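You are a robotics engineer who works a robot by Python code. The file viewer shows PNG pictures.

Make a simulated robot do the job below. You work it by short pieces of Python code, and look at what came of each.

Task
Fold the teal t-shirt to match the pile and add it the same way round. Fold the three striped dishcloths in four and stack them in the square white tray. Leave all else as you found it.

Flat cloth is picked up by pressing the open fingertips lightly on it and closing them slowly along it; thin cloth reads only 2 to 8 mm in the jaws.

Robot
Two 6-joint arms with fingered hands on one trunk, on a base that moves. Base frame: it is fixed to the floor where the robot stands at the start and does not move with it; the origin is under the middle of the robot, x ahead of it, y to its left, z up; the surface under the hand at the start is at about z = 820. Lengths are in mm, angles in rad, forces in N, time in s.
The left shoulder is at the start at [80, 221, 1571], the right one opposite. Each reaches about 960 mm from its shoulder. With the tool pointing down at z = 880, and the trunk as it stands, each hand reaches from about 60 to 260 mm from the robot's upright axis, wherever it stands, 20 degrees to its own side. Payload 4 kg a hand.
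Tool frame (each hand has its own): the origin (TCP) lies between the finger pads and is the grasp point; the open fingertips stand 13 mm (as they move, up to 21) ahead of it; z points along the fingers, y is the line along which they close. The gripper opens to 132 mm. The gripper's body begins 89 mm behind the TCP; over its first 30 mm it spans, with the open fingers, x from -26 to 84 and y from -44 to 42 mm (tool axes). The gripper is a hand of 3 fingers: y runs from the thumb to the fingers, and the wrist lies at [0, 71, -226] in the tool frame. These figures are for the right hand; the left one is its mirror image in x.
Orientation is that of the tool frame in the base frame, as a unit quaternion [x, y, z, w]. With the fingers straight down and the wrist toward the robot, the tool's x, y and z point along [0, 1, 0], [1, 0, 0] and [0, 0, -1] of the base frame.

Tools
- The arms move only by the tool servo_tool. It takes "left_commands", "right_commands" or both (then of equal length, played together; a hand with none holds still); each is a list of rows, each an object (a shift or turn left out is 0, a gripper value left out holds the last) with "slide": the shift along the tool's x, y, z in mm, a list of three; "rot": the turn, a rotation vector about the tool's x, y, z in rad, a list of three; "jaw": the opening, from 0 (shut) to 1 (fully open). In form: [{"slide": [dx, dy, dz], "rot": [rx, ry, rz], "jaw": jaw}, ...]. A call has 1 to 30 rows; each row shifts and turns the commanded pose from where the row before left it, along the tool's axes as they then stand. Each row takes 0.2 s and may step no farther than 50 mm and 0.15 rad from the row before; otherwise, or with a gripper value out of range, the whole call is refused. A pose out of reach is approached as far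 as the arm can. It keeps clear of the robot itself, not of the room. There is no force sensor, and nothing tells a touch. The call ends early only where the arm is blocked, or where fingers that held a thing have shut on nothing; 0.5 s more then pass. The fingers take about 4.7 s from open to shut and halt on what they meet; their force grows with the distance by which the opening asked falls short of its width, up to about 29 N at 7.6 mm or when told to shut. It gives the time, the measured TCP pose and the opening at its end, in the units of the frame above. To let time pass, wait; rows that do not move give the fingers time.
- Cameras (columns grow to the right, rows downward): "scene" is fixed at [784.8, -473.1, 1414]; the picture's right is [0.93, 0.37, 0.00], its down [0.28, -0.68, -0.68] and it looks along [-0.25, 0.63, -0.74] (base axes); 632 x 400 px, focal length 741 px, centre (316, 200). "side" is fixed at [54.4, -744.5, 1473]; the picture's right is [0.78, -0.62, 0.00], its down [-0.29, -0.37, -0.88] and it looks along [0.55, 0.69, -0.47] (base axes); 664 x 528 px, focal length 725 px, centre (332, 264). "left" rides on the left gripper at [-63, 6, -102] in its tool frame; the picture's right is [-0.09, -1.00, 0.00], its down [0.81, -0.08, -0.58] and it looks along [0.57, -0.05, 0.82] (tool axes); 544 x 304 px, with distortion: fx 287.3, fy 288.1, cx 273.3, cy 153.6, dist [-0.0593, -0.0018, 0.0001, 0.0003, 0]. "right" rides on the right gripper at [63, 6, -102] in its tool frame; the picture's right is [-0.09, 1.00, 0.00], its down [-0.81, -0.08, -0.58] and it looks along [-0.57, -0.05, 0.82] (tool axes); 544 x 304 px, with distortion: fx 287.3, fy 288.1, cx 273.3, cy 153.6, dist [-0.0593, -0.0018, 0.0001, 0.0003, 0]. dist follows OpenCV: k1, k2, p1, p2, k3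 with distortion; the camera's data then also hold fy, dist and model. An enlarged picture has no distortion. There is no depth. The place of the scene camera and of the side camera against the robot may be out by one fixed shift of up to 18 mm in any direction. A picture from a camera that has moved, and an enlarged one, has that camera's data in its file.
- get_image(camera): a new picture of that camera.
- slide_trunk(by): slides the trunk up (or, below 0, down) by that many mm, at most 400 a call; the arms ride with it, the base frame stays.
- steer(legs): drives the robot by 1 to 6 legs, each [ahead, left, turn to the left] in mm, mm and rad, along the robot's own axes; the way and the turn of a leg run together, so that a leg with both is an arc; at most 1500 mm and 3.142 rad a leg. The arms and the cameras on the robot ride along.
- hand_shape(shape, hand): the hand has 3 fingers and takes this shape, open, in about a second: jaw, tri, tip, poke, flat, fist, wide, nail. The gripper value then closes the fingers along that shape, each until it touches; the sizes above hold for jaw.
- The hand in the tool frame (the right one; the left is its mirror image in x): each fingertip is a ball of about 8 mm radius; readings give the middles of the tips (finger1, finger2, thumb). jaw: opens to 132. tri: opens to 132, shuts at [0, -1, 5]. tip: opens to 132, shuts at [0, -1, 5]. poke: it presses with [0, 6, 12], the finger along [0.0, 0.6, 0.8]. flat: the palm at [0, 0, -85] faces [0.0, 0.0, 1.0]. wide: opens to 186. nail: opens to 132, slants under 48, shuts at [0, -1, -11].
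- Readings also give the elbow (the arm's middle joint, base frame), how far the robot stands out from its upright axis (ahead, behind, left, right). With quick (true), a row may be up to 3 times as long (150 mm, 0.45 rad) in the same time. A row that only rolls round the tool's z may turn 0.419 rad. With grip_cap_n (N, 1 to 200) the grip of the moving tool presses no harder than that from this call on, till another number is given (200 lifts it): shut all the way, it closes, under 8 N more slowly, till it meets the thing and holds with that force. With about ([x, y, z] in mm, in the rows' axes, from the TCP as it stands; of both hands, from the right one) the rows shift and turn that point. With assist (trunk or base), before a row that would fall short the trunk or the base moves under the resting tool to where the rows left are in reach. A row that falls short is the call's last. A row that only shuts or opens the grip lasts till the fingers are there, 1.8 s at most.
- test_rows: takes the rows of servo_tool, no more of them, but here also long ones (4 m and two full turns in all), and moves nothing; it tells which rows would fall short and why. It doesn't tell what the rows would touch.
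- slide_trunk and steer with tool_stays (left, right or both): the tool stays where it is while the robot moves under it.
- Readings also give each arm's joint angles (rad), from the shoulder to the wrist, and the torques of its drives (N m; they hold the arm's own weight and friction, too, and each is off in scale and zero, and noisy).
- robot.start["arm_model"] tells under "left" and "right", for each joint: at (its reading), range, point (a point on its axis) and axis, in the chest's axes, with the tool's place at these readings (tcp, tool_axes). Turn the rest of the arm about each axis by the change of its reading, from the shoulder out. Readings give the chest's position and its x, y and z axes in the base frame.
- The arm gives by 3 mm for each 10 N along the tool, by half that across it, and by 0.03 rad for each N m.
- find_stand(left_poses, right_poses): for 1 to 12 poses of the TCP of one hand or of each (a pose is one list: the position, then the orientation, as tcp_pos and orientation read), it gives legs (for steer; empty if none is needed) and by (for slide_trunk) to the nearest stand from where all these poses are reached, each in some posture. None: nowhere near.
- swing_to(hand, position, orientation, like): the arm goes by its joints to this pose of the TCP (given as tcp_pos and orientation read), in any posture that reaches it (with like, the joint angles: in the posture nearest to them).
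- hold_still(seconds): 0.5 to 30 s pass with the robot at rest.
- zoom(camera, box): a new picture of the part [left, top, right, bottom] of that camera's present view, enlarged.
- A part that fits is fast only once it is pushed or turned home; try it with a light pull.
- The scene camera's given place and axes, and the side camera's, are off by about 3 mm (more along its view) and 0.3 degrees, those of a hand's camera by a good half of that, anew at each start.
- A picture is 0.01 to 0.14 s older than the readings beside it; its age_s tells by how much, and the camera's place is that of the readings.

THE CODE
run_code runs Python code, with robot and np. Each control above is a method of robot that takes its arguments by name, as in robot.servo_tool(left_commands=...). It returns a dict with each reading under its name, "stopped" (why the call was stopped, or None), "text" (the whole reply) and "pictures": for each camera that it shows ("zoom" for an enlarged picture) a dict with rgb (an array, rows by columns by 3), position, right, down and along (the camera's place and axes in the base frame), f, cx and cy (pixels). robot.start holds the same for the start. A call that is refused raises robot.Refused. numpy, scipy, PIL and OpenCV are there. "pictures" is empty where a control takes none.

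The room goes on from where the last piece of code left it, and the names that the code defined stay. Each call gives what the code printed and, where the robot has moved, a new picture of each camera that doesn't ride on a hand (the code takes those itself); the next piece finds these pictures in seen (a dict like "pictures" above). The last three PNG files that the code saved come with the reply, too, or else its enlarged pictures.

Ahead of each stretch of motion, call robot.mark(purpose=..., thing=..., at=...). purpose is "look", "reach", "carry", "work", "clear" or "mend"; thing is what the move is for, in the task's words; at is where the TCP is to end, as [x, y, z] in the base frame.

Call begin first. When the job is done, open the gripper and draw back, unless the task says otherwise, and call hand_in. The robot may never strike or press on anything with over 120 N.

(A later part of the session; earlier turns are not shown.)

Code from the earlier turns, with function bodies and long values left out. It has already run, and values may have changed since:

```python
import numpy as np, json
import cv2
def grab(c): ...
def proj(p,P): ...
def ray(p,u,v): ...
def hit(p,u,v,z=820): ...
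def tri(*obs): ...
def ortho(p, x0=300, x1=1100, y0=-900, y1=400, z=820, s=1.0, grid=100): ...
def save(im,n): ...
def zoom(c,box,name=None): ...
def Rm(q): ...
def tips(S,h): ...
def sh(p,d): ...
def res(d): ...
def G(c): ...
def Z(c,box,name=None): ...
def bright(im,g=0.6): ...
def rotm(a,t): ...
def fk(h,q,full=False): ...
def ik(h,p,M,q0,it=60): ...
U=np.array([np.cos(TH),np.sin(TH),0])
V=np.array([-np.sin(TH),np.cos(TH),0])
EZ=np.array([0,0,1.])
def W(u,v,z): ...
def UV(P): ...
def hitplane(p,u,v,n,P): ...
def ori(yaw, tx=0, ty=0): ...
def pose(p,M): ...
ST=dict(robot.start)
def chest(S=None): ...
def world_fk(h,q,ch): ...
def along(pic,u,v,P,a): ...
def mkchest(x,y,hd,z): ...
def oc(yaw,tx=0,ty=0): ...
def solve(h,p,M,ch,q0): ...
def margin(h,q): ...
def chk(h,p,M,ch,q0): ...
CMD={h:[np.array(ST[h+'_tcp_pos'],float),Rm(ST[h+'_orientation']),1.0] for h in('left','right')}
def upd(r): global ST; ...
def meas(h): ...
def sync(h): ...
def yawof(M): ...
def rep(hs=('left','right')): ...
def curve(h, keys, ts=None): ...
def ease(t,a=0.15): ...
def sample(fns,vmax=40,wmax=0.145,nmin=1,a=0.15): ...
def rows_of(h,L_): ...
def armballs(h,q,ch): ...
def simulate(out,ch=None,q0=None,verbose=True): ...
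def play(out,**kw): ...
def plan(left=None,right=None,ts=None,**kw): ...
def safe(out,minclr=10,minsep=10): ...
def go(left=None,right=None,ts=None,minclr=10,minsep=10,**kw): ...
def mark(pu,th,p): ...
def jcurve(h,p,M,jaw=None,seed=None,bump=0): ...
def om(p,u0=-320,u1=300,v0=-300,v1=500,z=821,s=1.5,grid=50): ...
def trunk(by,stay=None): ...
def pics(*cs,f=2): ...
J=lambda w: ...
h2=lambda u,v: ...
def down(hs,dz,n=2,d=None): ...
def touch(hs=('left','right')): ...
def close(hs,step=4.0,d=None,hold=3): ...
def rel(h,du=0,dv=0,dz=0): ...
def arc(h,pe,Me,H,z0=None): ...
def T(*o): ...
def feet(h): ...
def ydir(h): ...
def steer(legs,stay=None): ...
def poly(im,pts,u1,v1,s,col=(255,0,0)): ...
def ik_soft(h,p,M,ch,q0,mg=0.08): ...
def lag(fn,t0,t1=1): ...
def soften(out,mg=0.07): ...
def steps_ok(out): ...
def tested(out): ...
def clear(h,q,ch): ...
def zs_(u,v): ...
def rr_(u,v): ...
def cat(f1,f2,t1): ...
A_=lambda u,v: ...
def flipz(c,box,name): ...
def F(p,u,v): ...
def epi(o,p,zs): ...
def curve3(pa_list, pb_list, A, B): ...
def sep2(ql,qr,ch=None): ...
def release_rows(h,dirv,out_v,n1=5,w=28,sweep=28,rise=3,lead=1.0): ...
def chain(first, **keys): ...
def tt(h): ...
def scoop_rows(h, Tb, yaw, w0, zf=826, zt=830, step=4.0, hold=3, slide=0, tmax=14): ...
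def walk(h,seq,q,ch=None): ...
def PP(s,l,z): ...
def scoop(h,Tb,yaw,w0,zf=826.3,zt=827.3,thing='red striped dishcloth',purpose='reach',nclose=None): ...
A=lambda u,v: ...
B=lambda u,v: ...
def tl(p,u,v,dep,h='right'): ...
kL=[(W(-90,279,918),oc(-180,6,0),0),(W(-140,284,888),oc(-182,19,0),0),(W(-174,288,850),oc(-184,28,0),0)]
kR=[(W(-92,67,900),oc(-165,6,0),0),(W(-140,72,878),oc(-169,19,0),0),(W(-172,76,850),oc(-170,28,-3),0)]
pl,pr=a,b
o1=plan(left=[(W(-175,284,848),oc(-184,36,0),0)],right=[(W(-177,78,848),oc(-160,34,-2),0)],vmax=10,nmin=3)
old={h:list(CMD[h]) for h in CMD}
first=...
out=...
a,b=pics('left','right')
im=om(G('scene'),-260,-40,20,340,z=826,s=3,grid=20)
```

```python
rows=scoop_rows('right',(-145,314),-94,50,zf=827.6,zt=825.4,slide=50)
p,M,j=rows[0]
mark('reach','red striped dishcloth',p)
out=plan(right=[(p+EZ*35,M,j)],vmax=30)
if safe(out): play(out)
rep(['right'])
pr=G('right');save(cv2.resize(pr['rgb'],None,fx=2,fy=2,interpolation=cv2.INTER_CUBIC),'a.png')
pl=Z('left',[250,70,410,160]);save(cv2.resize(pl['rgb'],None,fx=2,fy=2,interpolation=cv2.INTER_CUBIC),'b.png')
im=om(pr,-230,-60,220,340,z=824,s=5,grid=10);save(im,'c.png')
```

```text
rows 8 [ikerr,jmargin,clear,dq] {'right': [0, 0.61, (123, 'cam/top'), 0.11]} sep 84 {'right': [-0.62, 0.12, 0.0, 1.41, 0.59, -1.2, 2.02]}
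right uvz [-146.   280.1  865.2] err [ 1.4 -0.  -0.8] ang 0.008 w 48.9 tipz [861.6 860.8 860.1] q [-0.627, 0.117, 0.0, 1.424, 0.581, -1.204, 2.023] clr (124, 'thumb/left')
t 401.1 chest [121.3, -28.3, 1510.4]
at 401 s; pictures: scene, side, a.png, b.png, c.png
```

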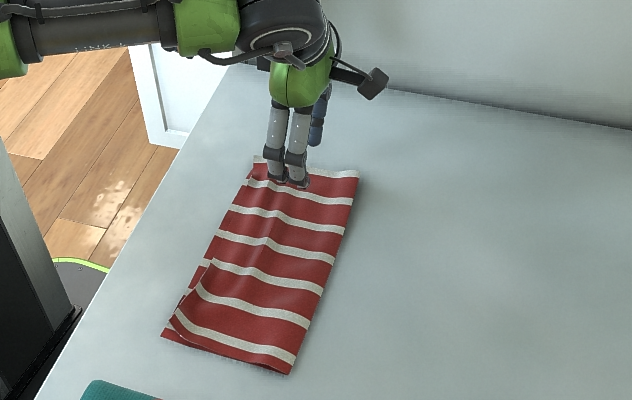

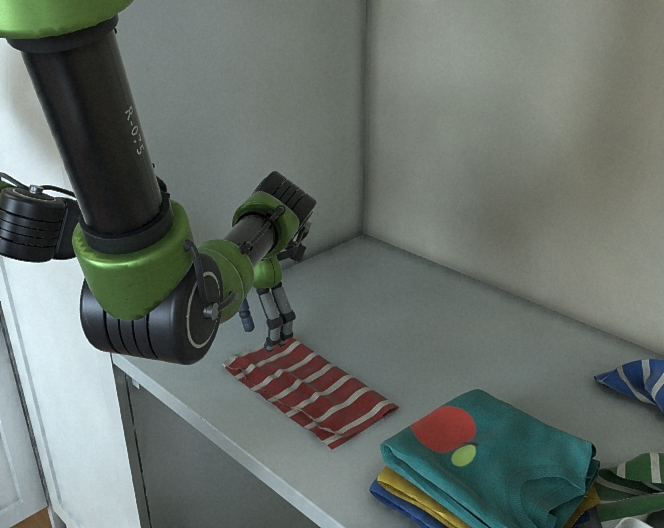

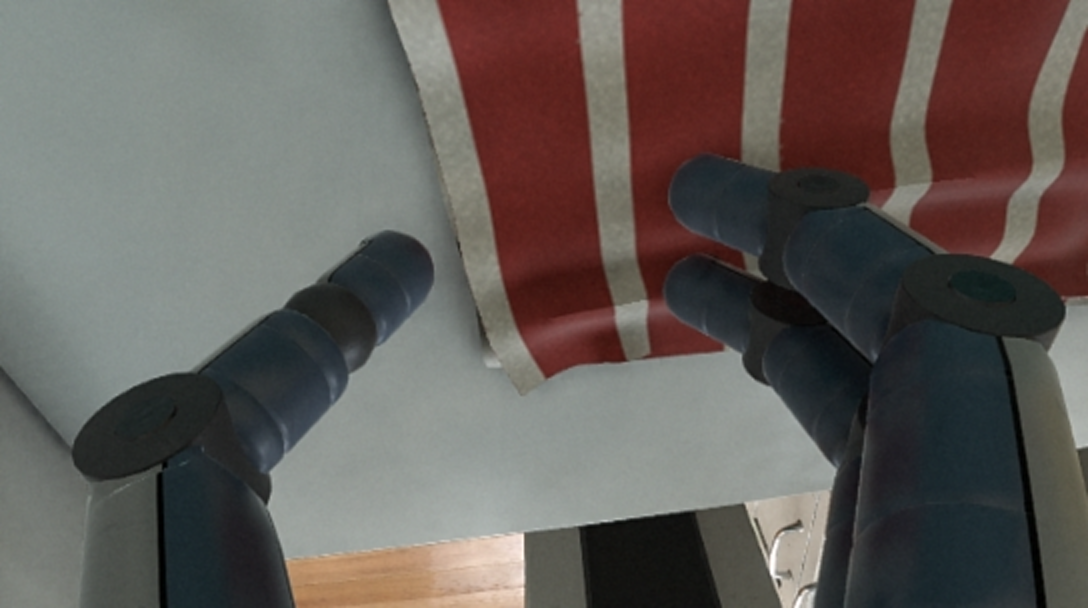

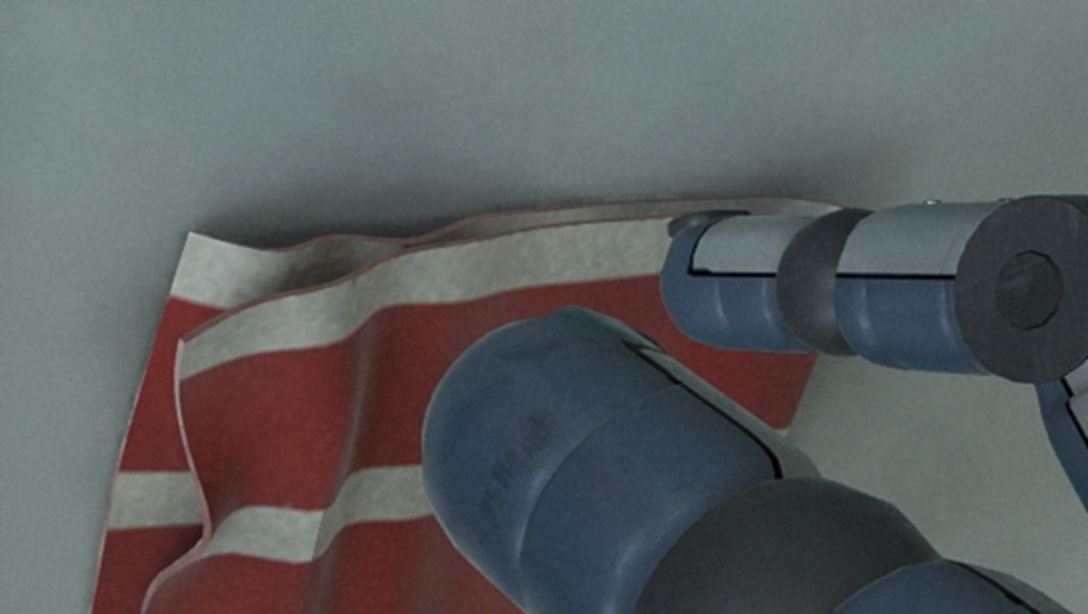

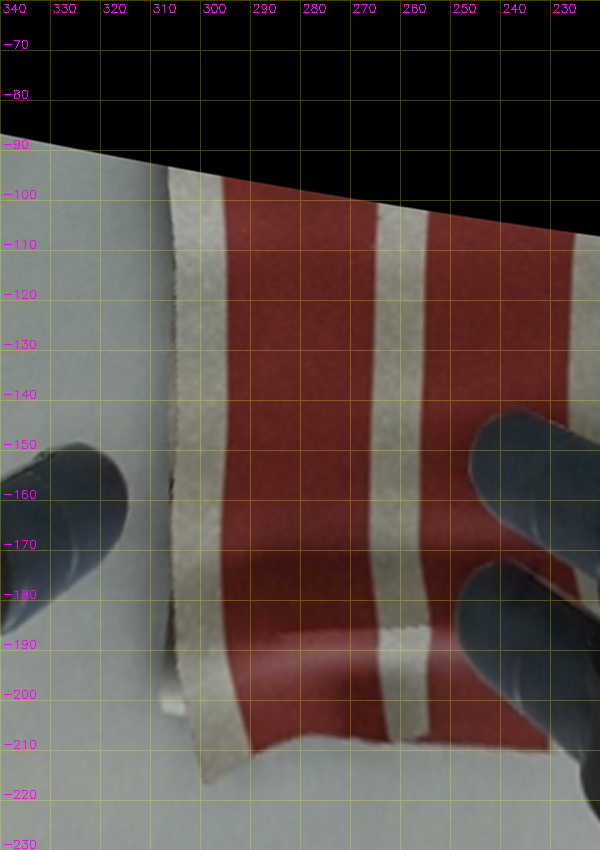

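```python
rows=scoop_rows('right',(-146,314),-92,50,zf=827.6,zt=825.4,slide=50)
mark('reach','red striped dishcloth',rows[0][0])
out=plan(right=[(rows[0][0]+EZ*12,rows[0][1],rows[0][2]),rows[0]],vmax=14)
play(out);rep(['right']);print(feet('right'))
play({'right':rows[1:9]});rep(['right']);print(feet('right'))
pr=G('right');save(cv2.resize(pr['rgb'],None,fx=2,fy=2,interpolation=cv2.INTER_CUBIC),'a.png')
pl=Z('left',[250,70,410,160]);save(cv2.resize(pl['rgb'],None,fx=2,fy=2,interpolation=cv2.INTER_CUBIC),'b.png')
ps=Z('side',[215,320,325,400]);save(ps['rgb'],'c.png')
```

```text
right uvz [-145.3  281.   834.6] err [1.7 1.  3.6] ang 0.004 w 48.8 tipz [830.7 829.3 829.4] q [-0.62, 0.14, 0.0, 1.299, 0.625, -1.138, 1.923] clr (93, 'cam/top')
t 402.4 chest [119.9, -29.0, 1510.6]
[[-134.5, 248.3, 830.7], [-158.6, 248.7, 829.3], [-144.4, 314.6, 829.4]]
right uvz [-145.4  265.   831.8] err [2.3 0.1 0.8] ang 0.005 w 15.6 tipz [830.  830.5 830.6] q [-0.6, 0.127, 0.0, 1.314, 0.6, -1.161, 1.92] clr (91, 'cam/top')
t 404.7 chest [120.7, -28.8, 1510.4]
[[-133.4, 253.9, 830.0], [-157.5, 255.0, 830.5], [-145.0, 274.4, 830.6]]
at 405 s; pictures: scene, side, a.png, b.png, c.png
```

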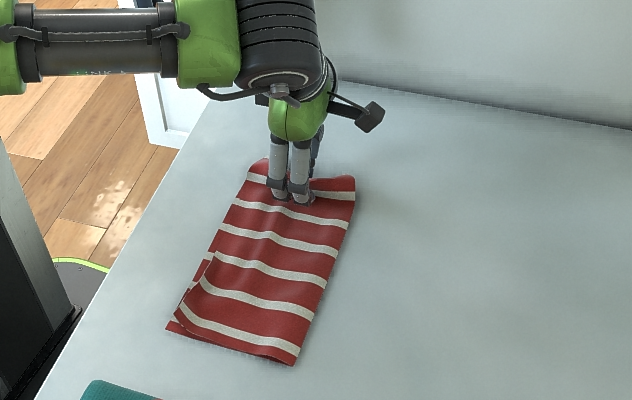

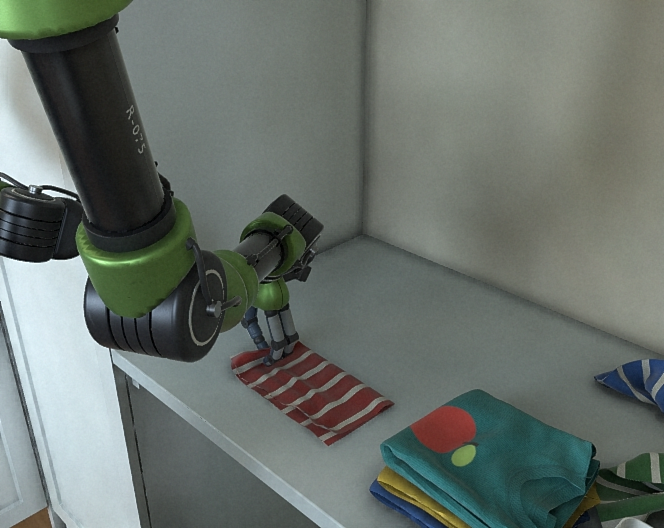

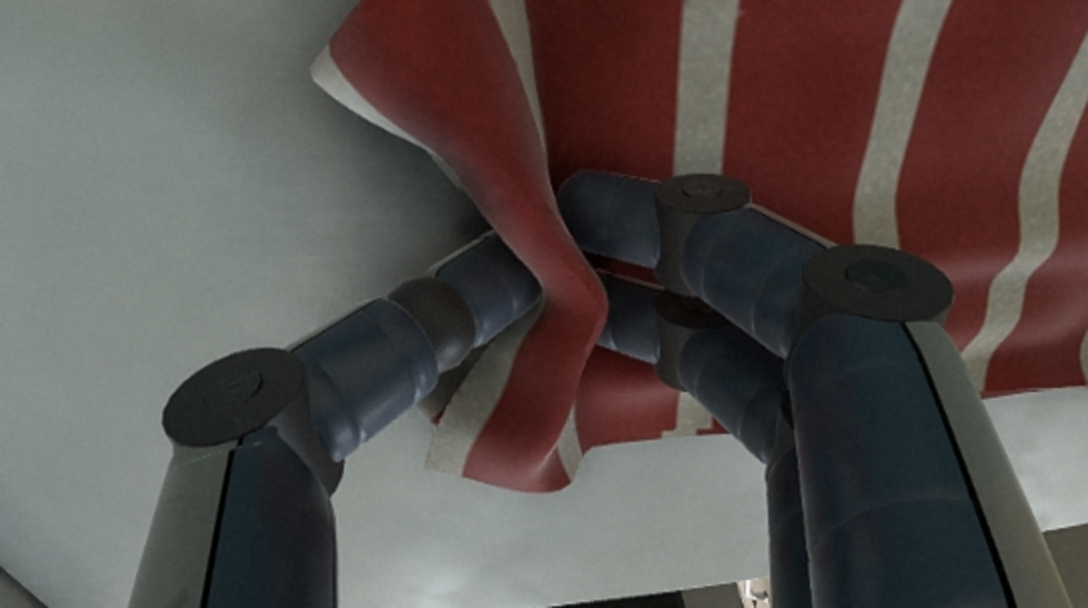

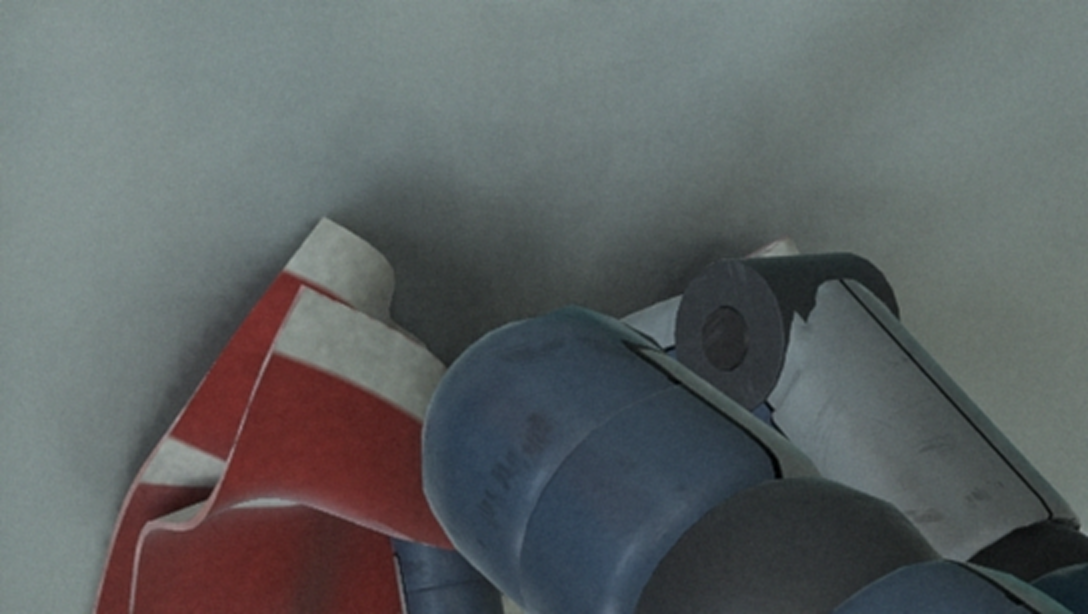

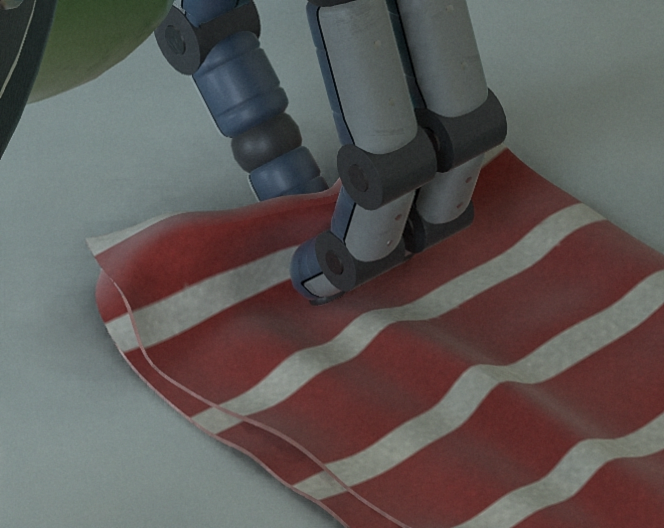

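```python
play({'right':rows[9:]});print(tt('right'),ST['right_width'])
k=[(W(-147,240,868),oc(-92,2,0),0),(W(-149,195,892),oc(-93,10,0),0)]
mark('work','red striped dishcloth',W(-154,122,852))
go(right=k,vmax=18)
rep(['right']);print(tt('right'))
pr=G('right');save(cv2.resize(pr['rgb'],None,fx=2,fy=2,interpolation=cv2.INTER_CUBIC),'a.png')
pl=Z('left',[230,70,410,290]);save(cv2.resize(pl['rgb'],None,fx=2,fy=2,interpolation=cv2.INTER_CUBIC),'b.png')
ps=Z('side',[230,310,410,460]);save(cv2.resize(ps['rgb'],None,fx=1.5,fy=1.5),'c.png')
```

```text
[[12.5, 4.0, 4.5], [-12.7, 3.9, 4.5], [0.5, -10.3, 2.3]] 0.0
rows 7 [ikerr,jmargin,clear,dq] {'right': [0, 0.61, (95, 'cam/top'), 0.07]} sep 97 {'right': [-0.31, -0.01, 0.0, 1.59, 0.86, -1.39, 1.74]}
right uvz [-147.5  194.7  891.5] err [ 1.6 -0.1 -0.5] ang 0.006 w 0.0 tipz [886.4 886.4 891. ] q [-0.318, -0.017, 0.0, 1.604, 0.852, -1.391, 1.74] clr (148, 'cam/top')
t 408.9 chest [121.1, -29.1, 1510.4]
[[12.5, 4.0, 4.5], [-12.7, 3.9, 4.5], [0.5, -10.3, 2.3]]
at 410 s; pictures: scene, side, a.png, b.png, c.png
```

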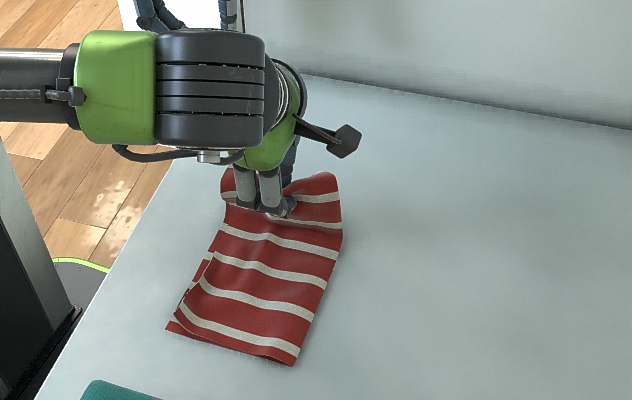

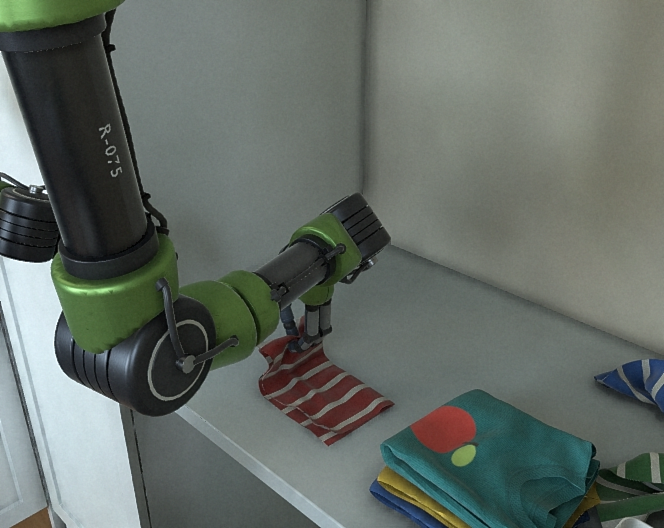

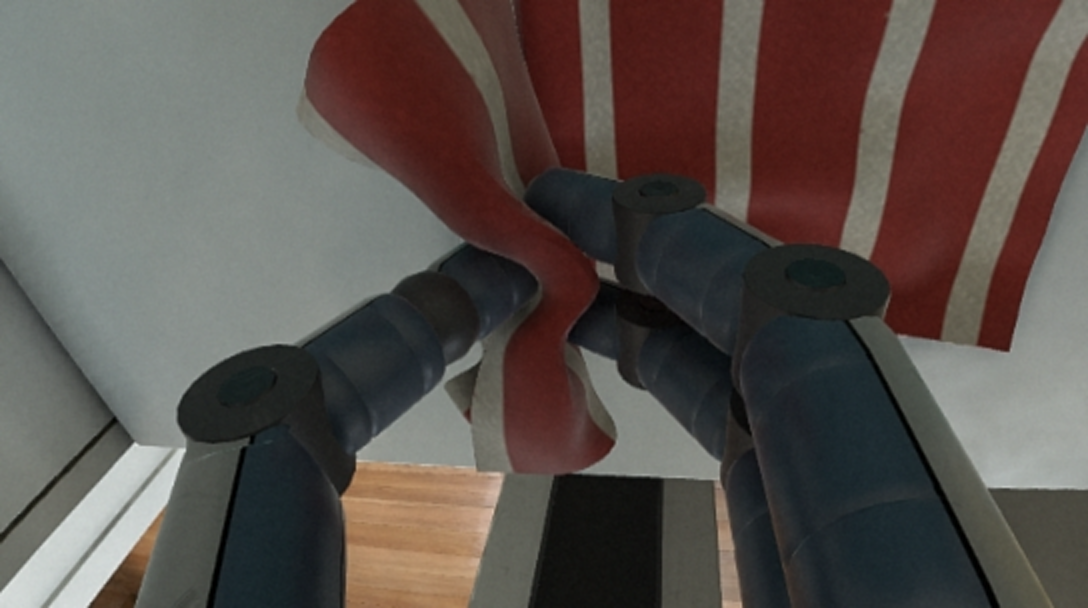

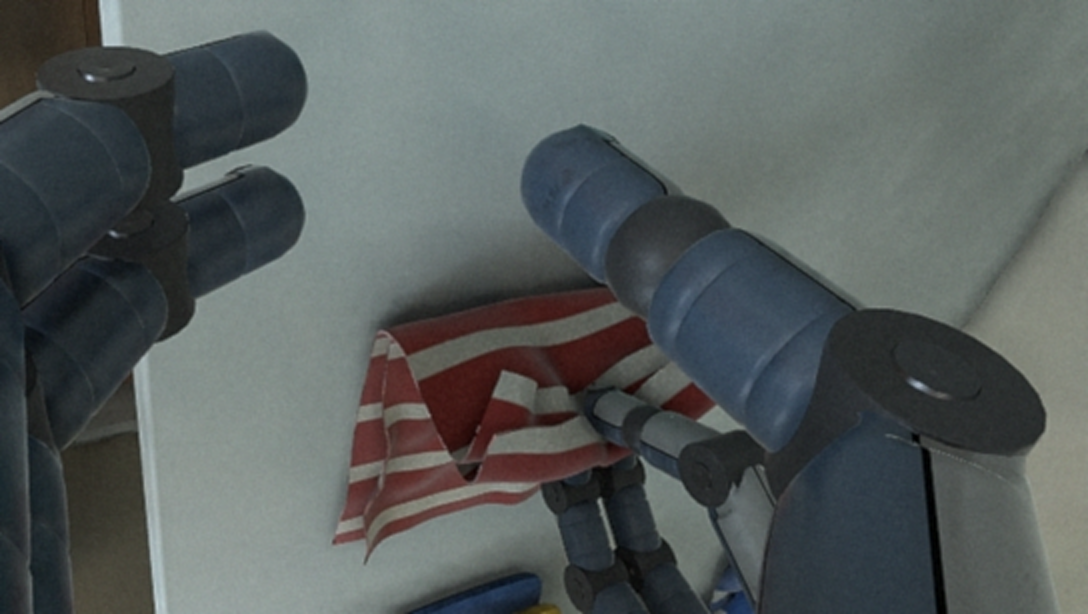

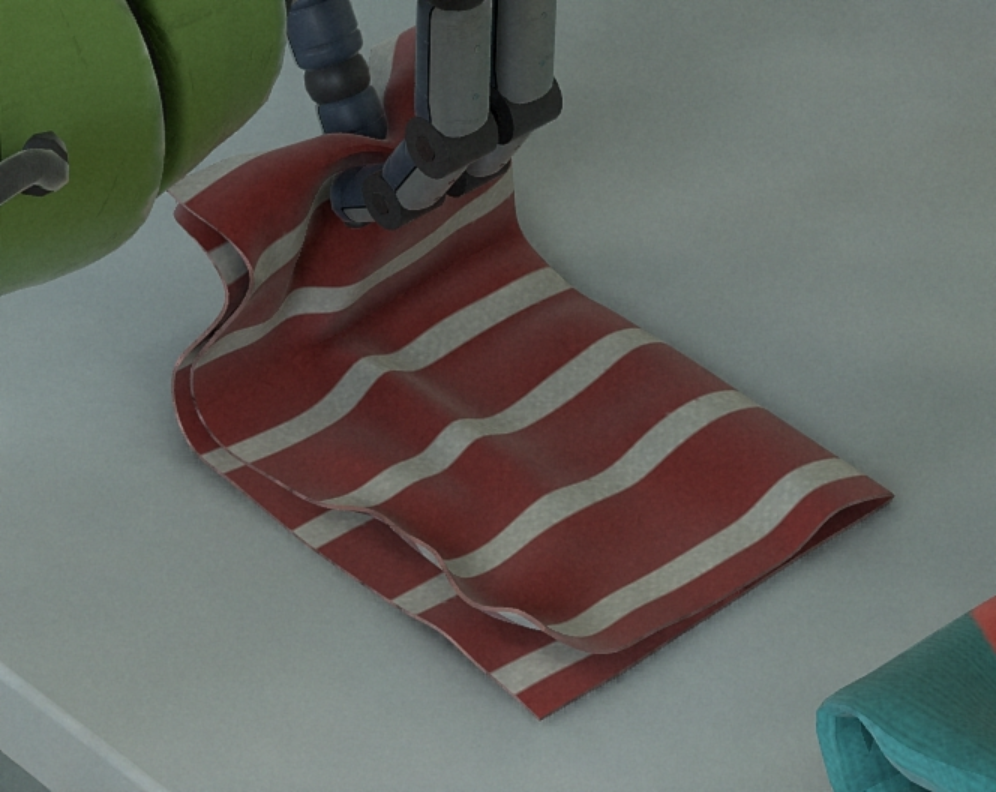

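```python
C0=UV(hit(ps,541/1.5,719/1.5,822));C1=UV(hit(ps,893/1.5,495/1.5,824));print(C0,C1,UV(hit(pr,*h2(1010,351),822)))
mid=(C0+C1)/2;e=(C1-C0)[:2];e/=np.linalg.norm(e);n=np.array([-e[1],e[0]]);print(mid,np.degrees(np.arctan2(n[1],n[0])))
def at(s,z,l=0): return W(mid[0]+n[0]*s+e[0]*l,mid[1]+n[1]*s+e[1]*l,z)
yw=np.degrees(np.arctan2(n[1],n[0]))-180
k=[(at(100,882,1),oc(yw,20,0),0),(at(68,855,1),oc(yw,30,0),0)]
mark('work','red striped dishcloth',k[-1][0])
go(right=k,vmax=16)
rep(['right'])
pr=G('right');save(cv2.resize(pr['rgb'],None,fx=2,fy=2,interpolation=cv2.INTER_CUBIC),'a.png')
pl=Z('left',[230,100,410,300]);save(cv2.resize(pl['rgb'],None,fx=2,fy=2,interpolation=cv2.INTER_CUBIC),'b.png')
ps=Z('side',[250,330,410,460]);save(cv2.resize(ps['rgb'],None,fx=1.5,fy=1.5),'c.png')
```

```text
[-221.1   62.1  822. ] [-94.4  54.6 824. ] [-226.1   55.2  822. ]
[-157.75   58.35  823.  ] 86.61233242368165
rows 7 [ikerr,jmargin,clear,dq] {'right': [0, 0.42, (63, 'wrist/top'), 0.08]} sep 156 {'right': [0.05, 0.02, 0.0, 1.3, 1.21, -1.59, 1.3]}
right uvz [-151.3  125.8  854.4] err [ 1.5 -0.2 -0.6] ang 0.004 w 0.0 tipz [848.9 848.6 857.5] q [0.047, 0.01, 0.0, 1.314, 1.203, -1.587, 1.3] clr (65, 'wrist/top')
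t 411.7 chest [121.3, -29.5, 1510.4]
at 413 s; pictures: scene, side, a.png, b.png, c.png
```

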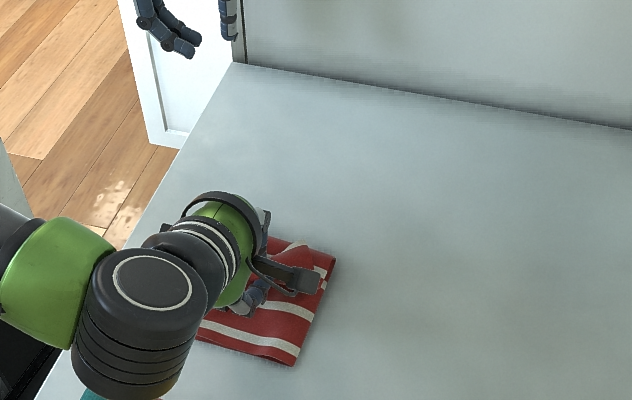

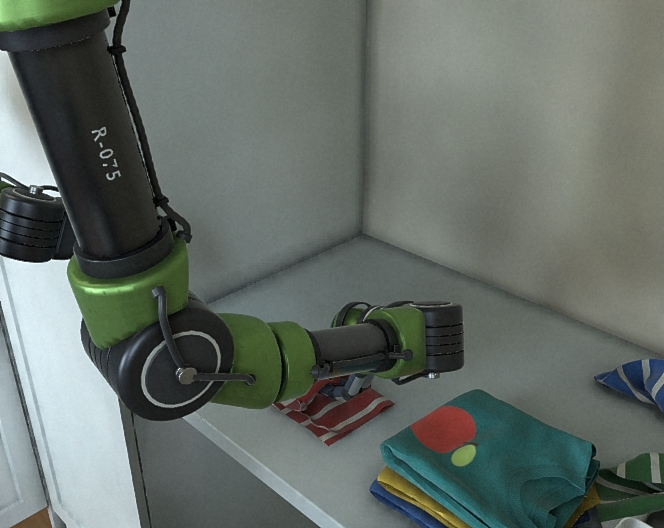

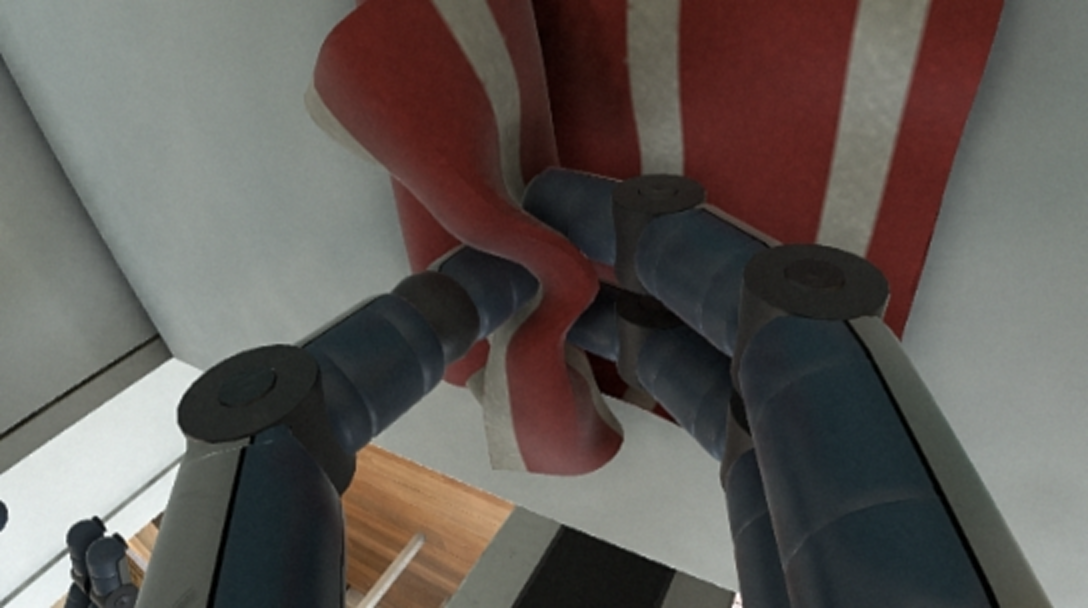

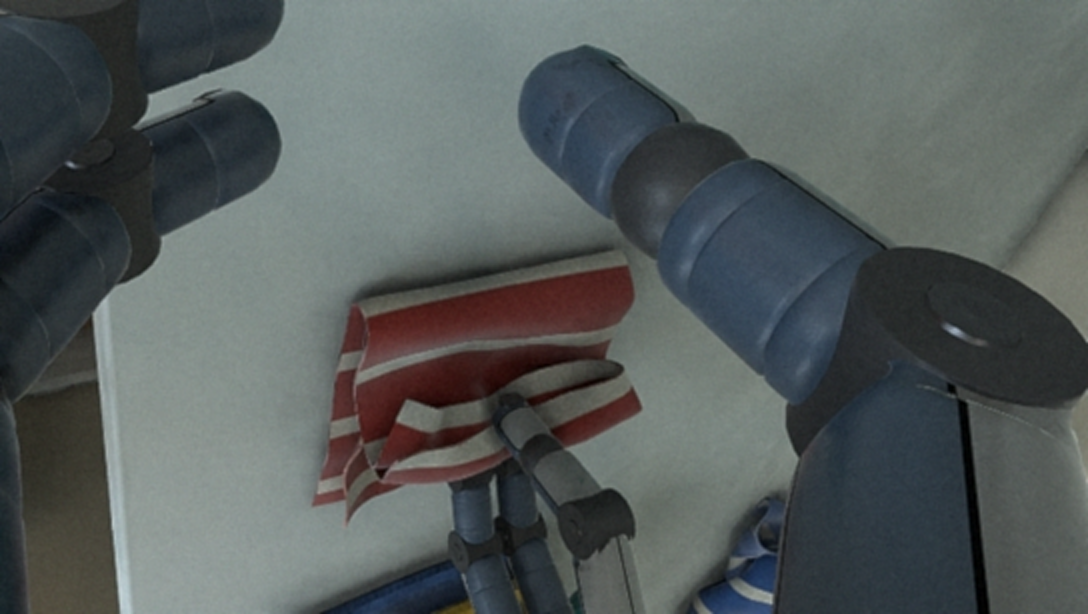

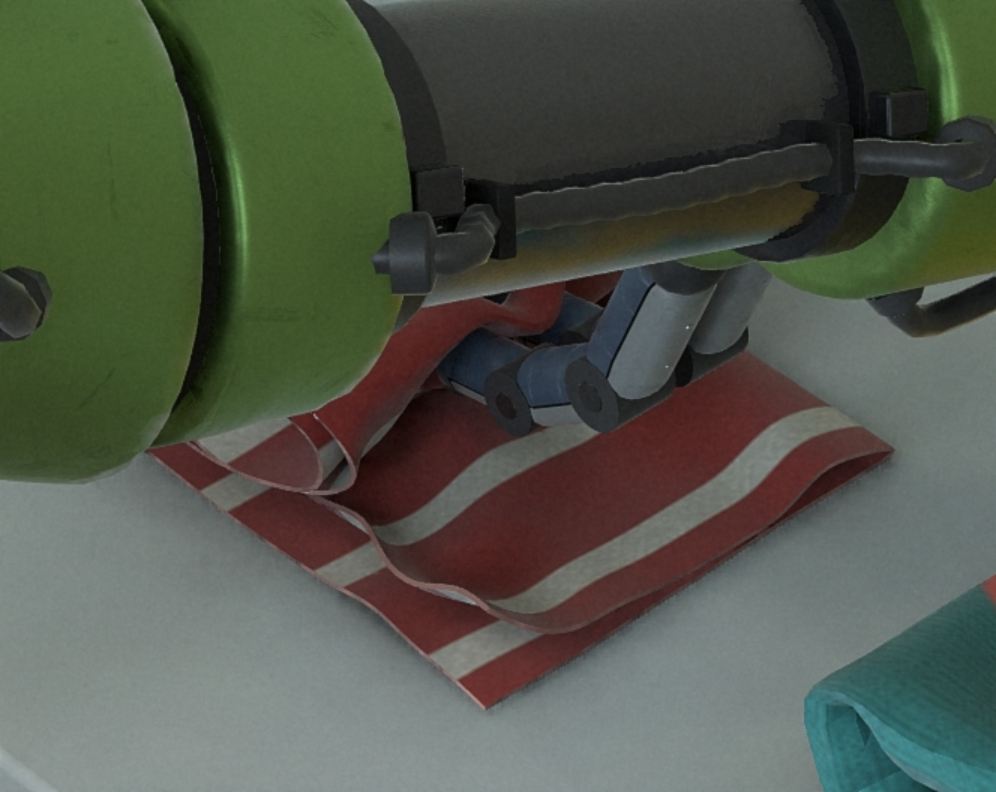

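```python
pc=Z('scene',[250,220,380,380]);save(cv2.resize(pc['rgb'],None,fx=2,fy=2,interpolation=cv2.INTER_CUBIC),'a.png')
print([UV(hit(pl,*h2(u,v),z)).tolist() for u,v,z in[(357,302,827),(490,272,827),(620,250,827),(314,505,822)]])
```

```text
[[-215.3, 194.9, 827.0], [-157.8, 194.5, 827.0], [-91.1, 189.4, 827.0], [-221.0, 65.4, 822.0]]
at 414 s; pictures: a.png
```

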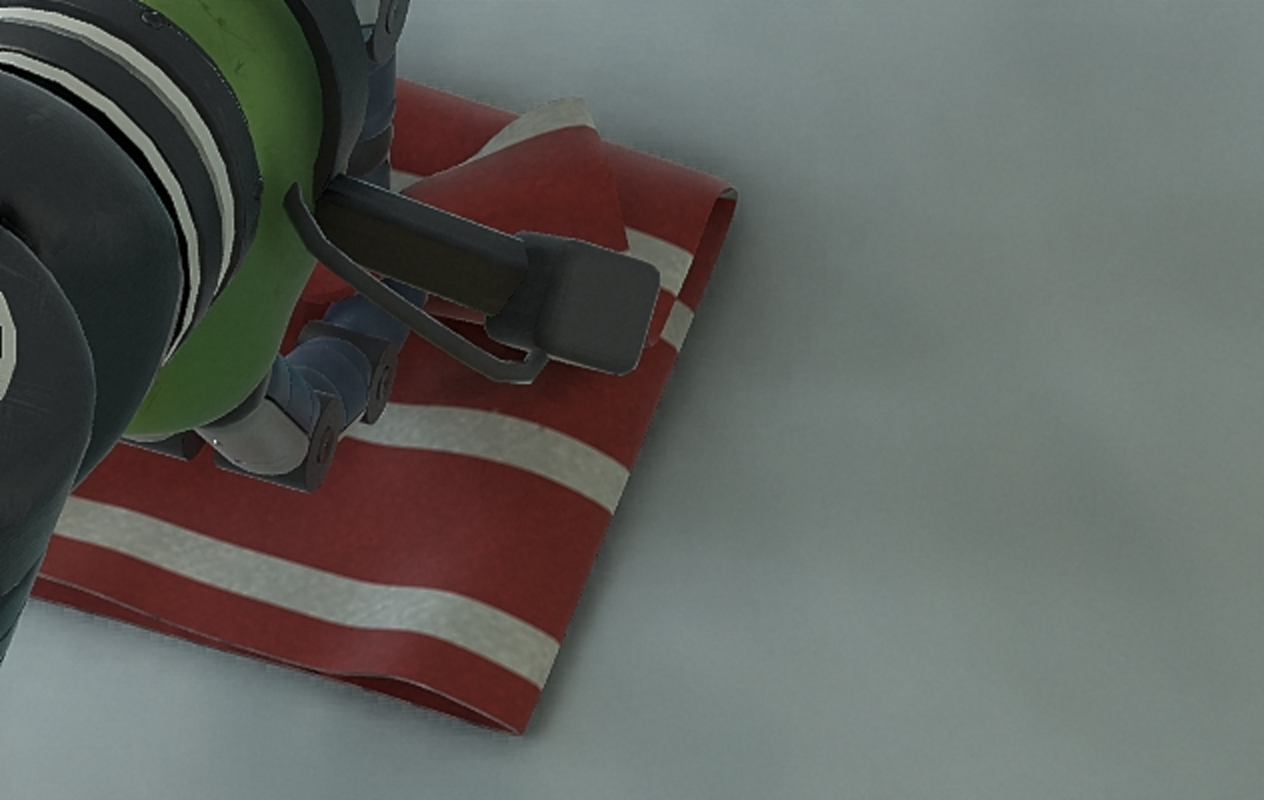

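```python
o1=plan(right=[(at(51,852,0),oc(yw,32,0),0)],vmax=8,nmin=3)
old={h:list(CMD[h]) for h in CMD};CMD['right']=list(o1['right'][-1])
dn=-(U*n[0]+V*n[1])
first={'right':o1['right']+release_rows('right',dn,U*0,n1=4,w=26,sweep=30,rise=0)}
p,M,j=first['right'][-1]
first['right']+=[(p+dn*10*i+EZ*(-1*i),oc(yw,32-4*i,0),J(30)) for i in(1,2,3)]
CMD.update(old)
pre=W(-190,85,900)
mark('clear','red striped dishcloth',pre)
out=chain(first,right=[(at(-28,880,-5),oc(yw-8,12,0),J(40)),(pre,oc(-135,0,0),J(50))],ts=[.35,1],vmax=30)
if safe(out,minclr=8): play(out)
rep(['right'])
pr=G('right');save(cv2.resize(pr['rgb'],None,fx=2,fy=2,interpolation=cv2.INTER_CUBIC),'a.png')
pl=Z('left',[230,120,410,304]);save(cv2.resize(pl['rgb'],None,fx=2,fy=2,interpolation=cv2.INTER_CUBIC),'b.png')
ps=Z('side',[250,330,410,460]);save(cv2.resize(ps['rgb'],None,fx=1.5,fy=1.5),'c.png')
```

```text
rows 21 [ikerr,jmargin,clear,dq] {'right': [0, 0.27, (23, 'cam/top'), 0.23]} sep 221 {'right': [-0.19, -0.26, 0.0, 1.9, 0.49, -1.13, 2.33]}
right uvz [-188.4   84.8  899.5] err [ 1.6 -0.  -0.5] ang 0.003 w 48.9 tipz [893.6 894.5 895.7] q [-0.195, -0.262, 0.0, 1.906, 0.483, -1.126, 2.339] clr (158, 'cam/top')
t 418.7 chest [120.6, -29.3, 1510.4]
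at 419 s; pictures: scene, side, a.png, b.png, c.png
```

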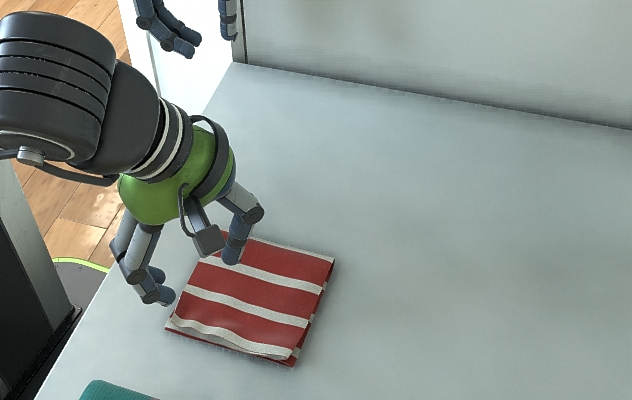

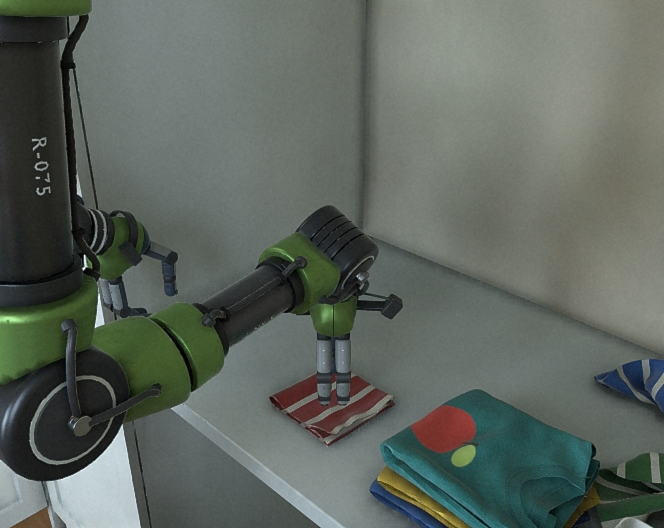

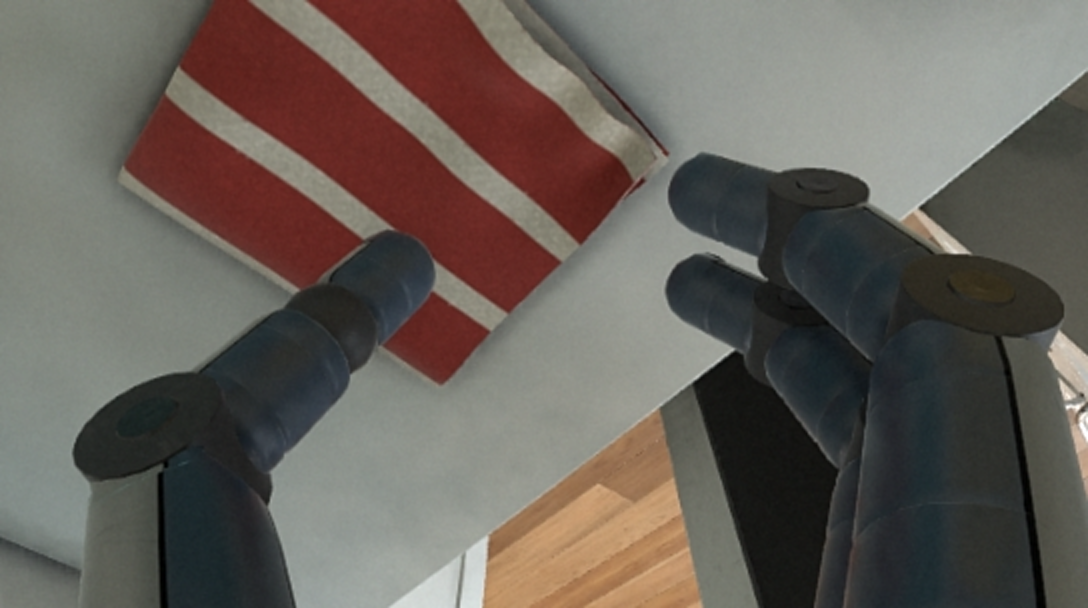

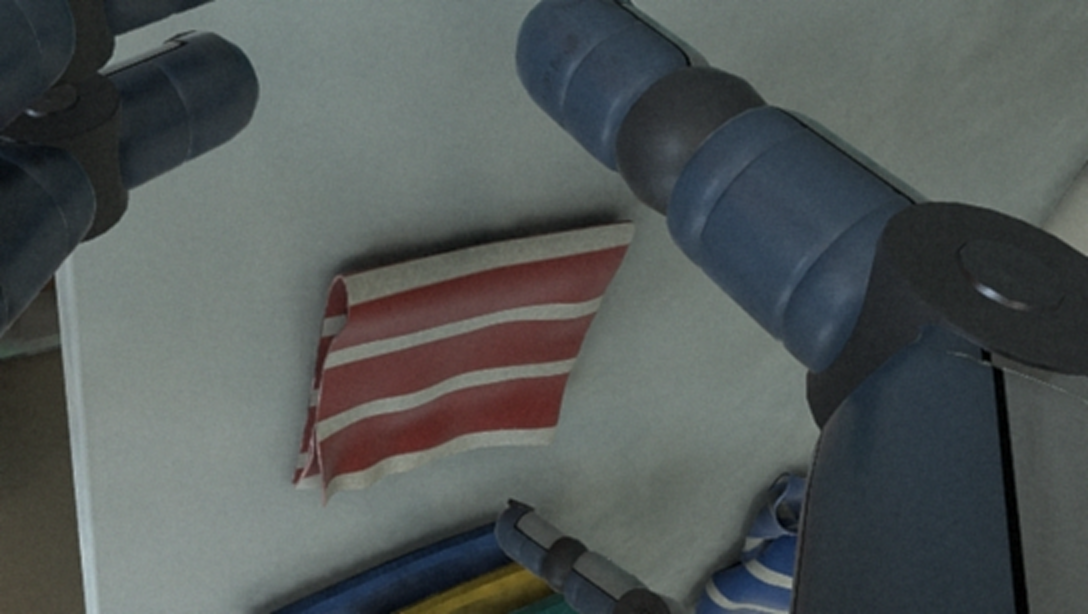

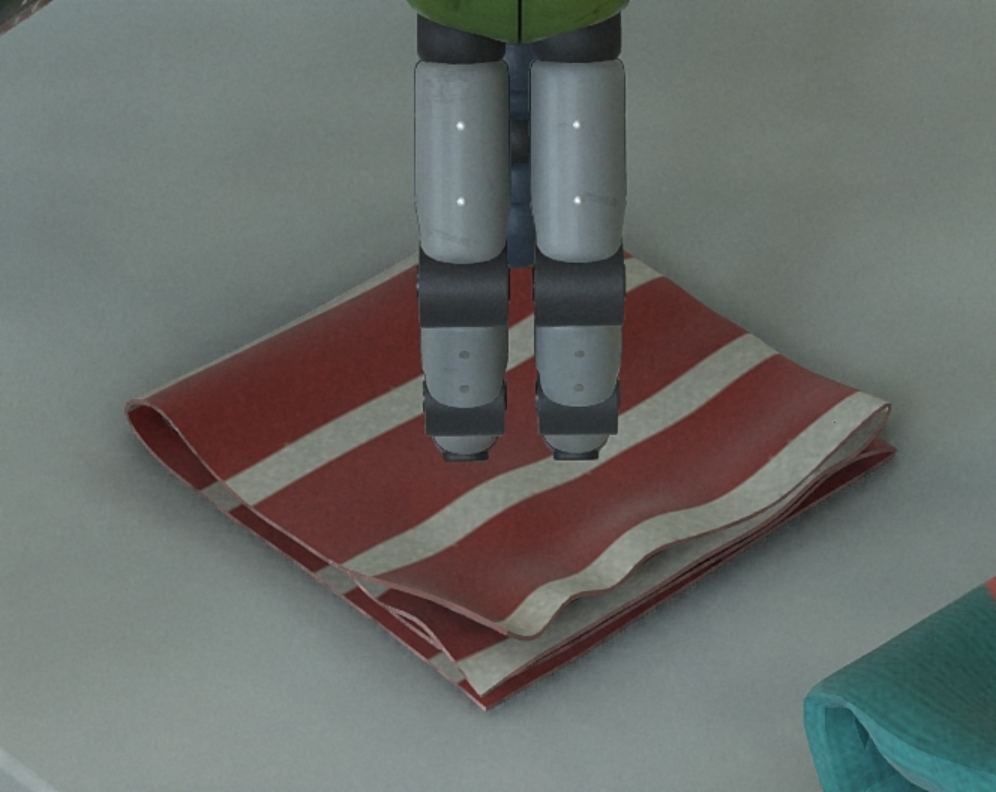

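```python
rep()
pics('scene','side','right')
```

```text
left uvz [-274.6  355.1  944.5] err [ 0.4  0.2 -0.5] ang 0.002 w 32.8 tipz [929.6 928.4 951.4] q [-1.131, -0.742, 0.0, 2.161, -1.159, -1.248, -1.55] clr (33, 'cam/left')
right uvz [-188.4   84.8  899.5] err [ 1.6 -0.  -0.5] ang 0.003 w 48.9 tipz [893.6 894.5 895.7] q [-0.195, -0.262, 0.0, 1.906, 0.483, -1.126, 2.339] clr (158, 'cam/top')
t 418.7 chest [120.6, -29.3, 1510.4]
at 419 s; pictures: a.png, b.png, c.png
```

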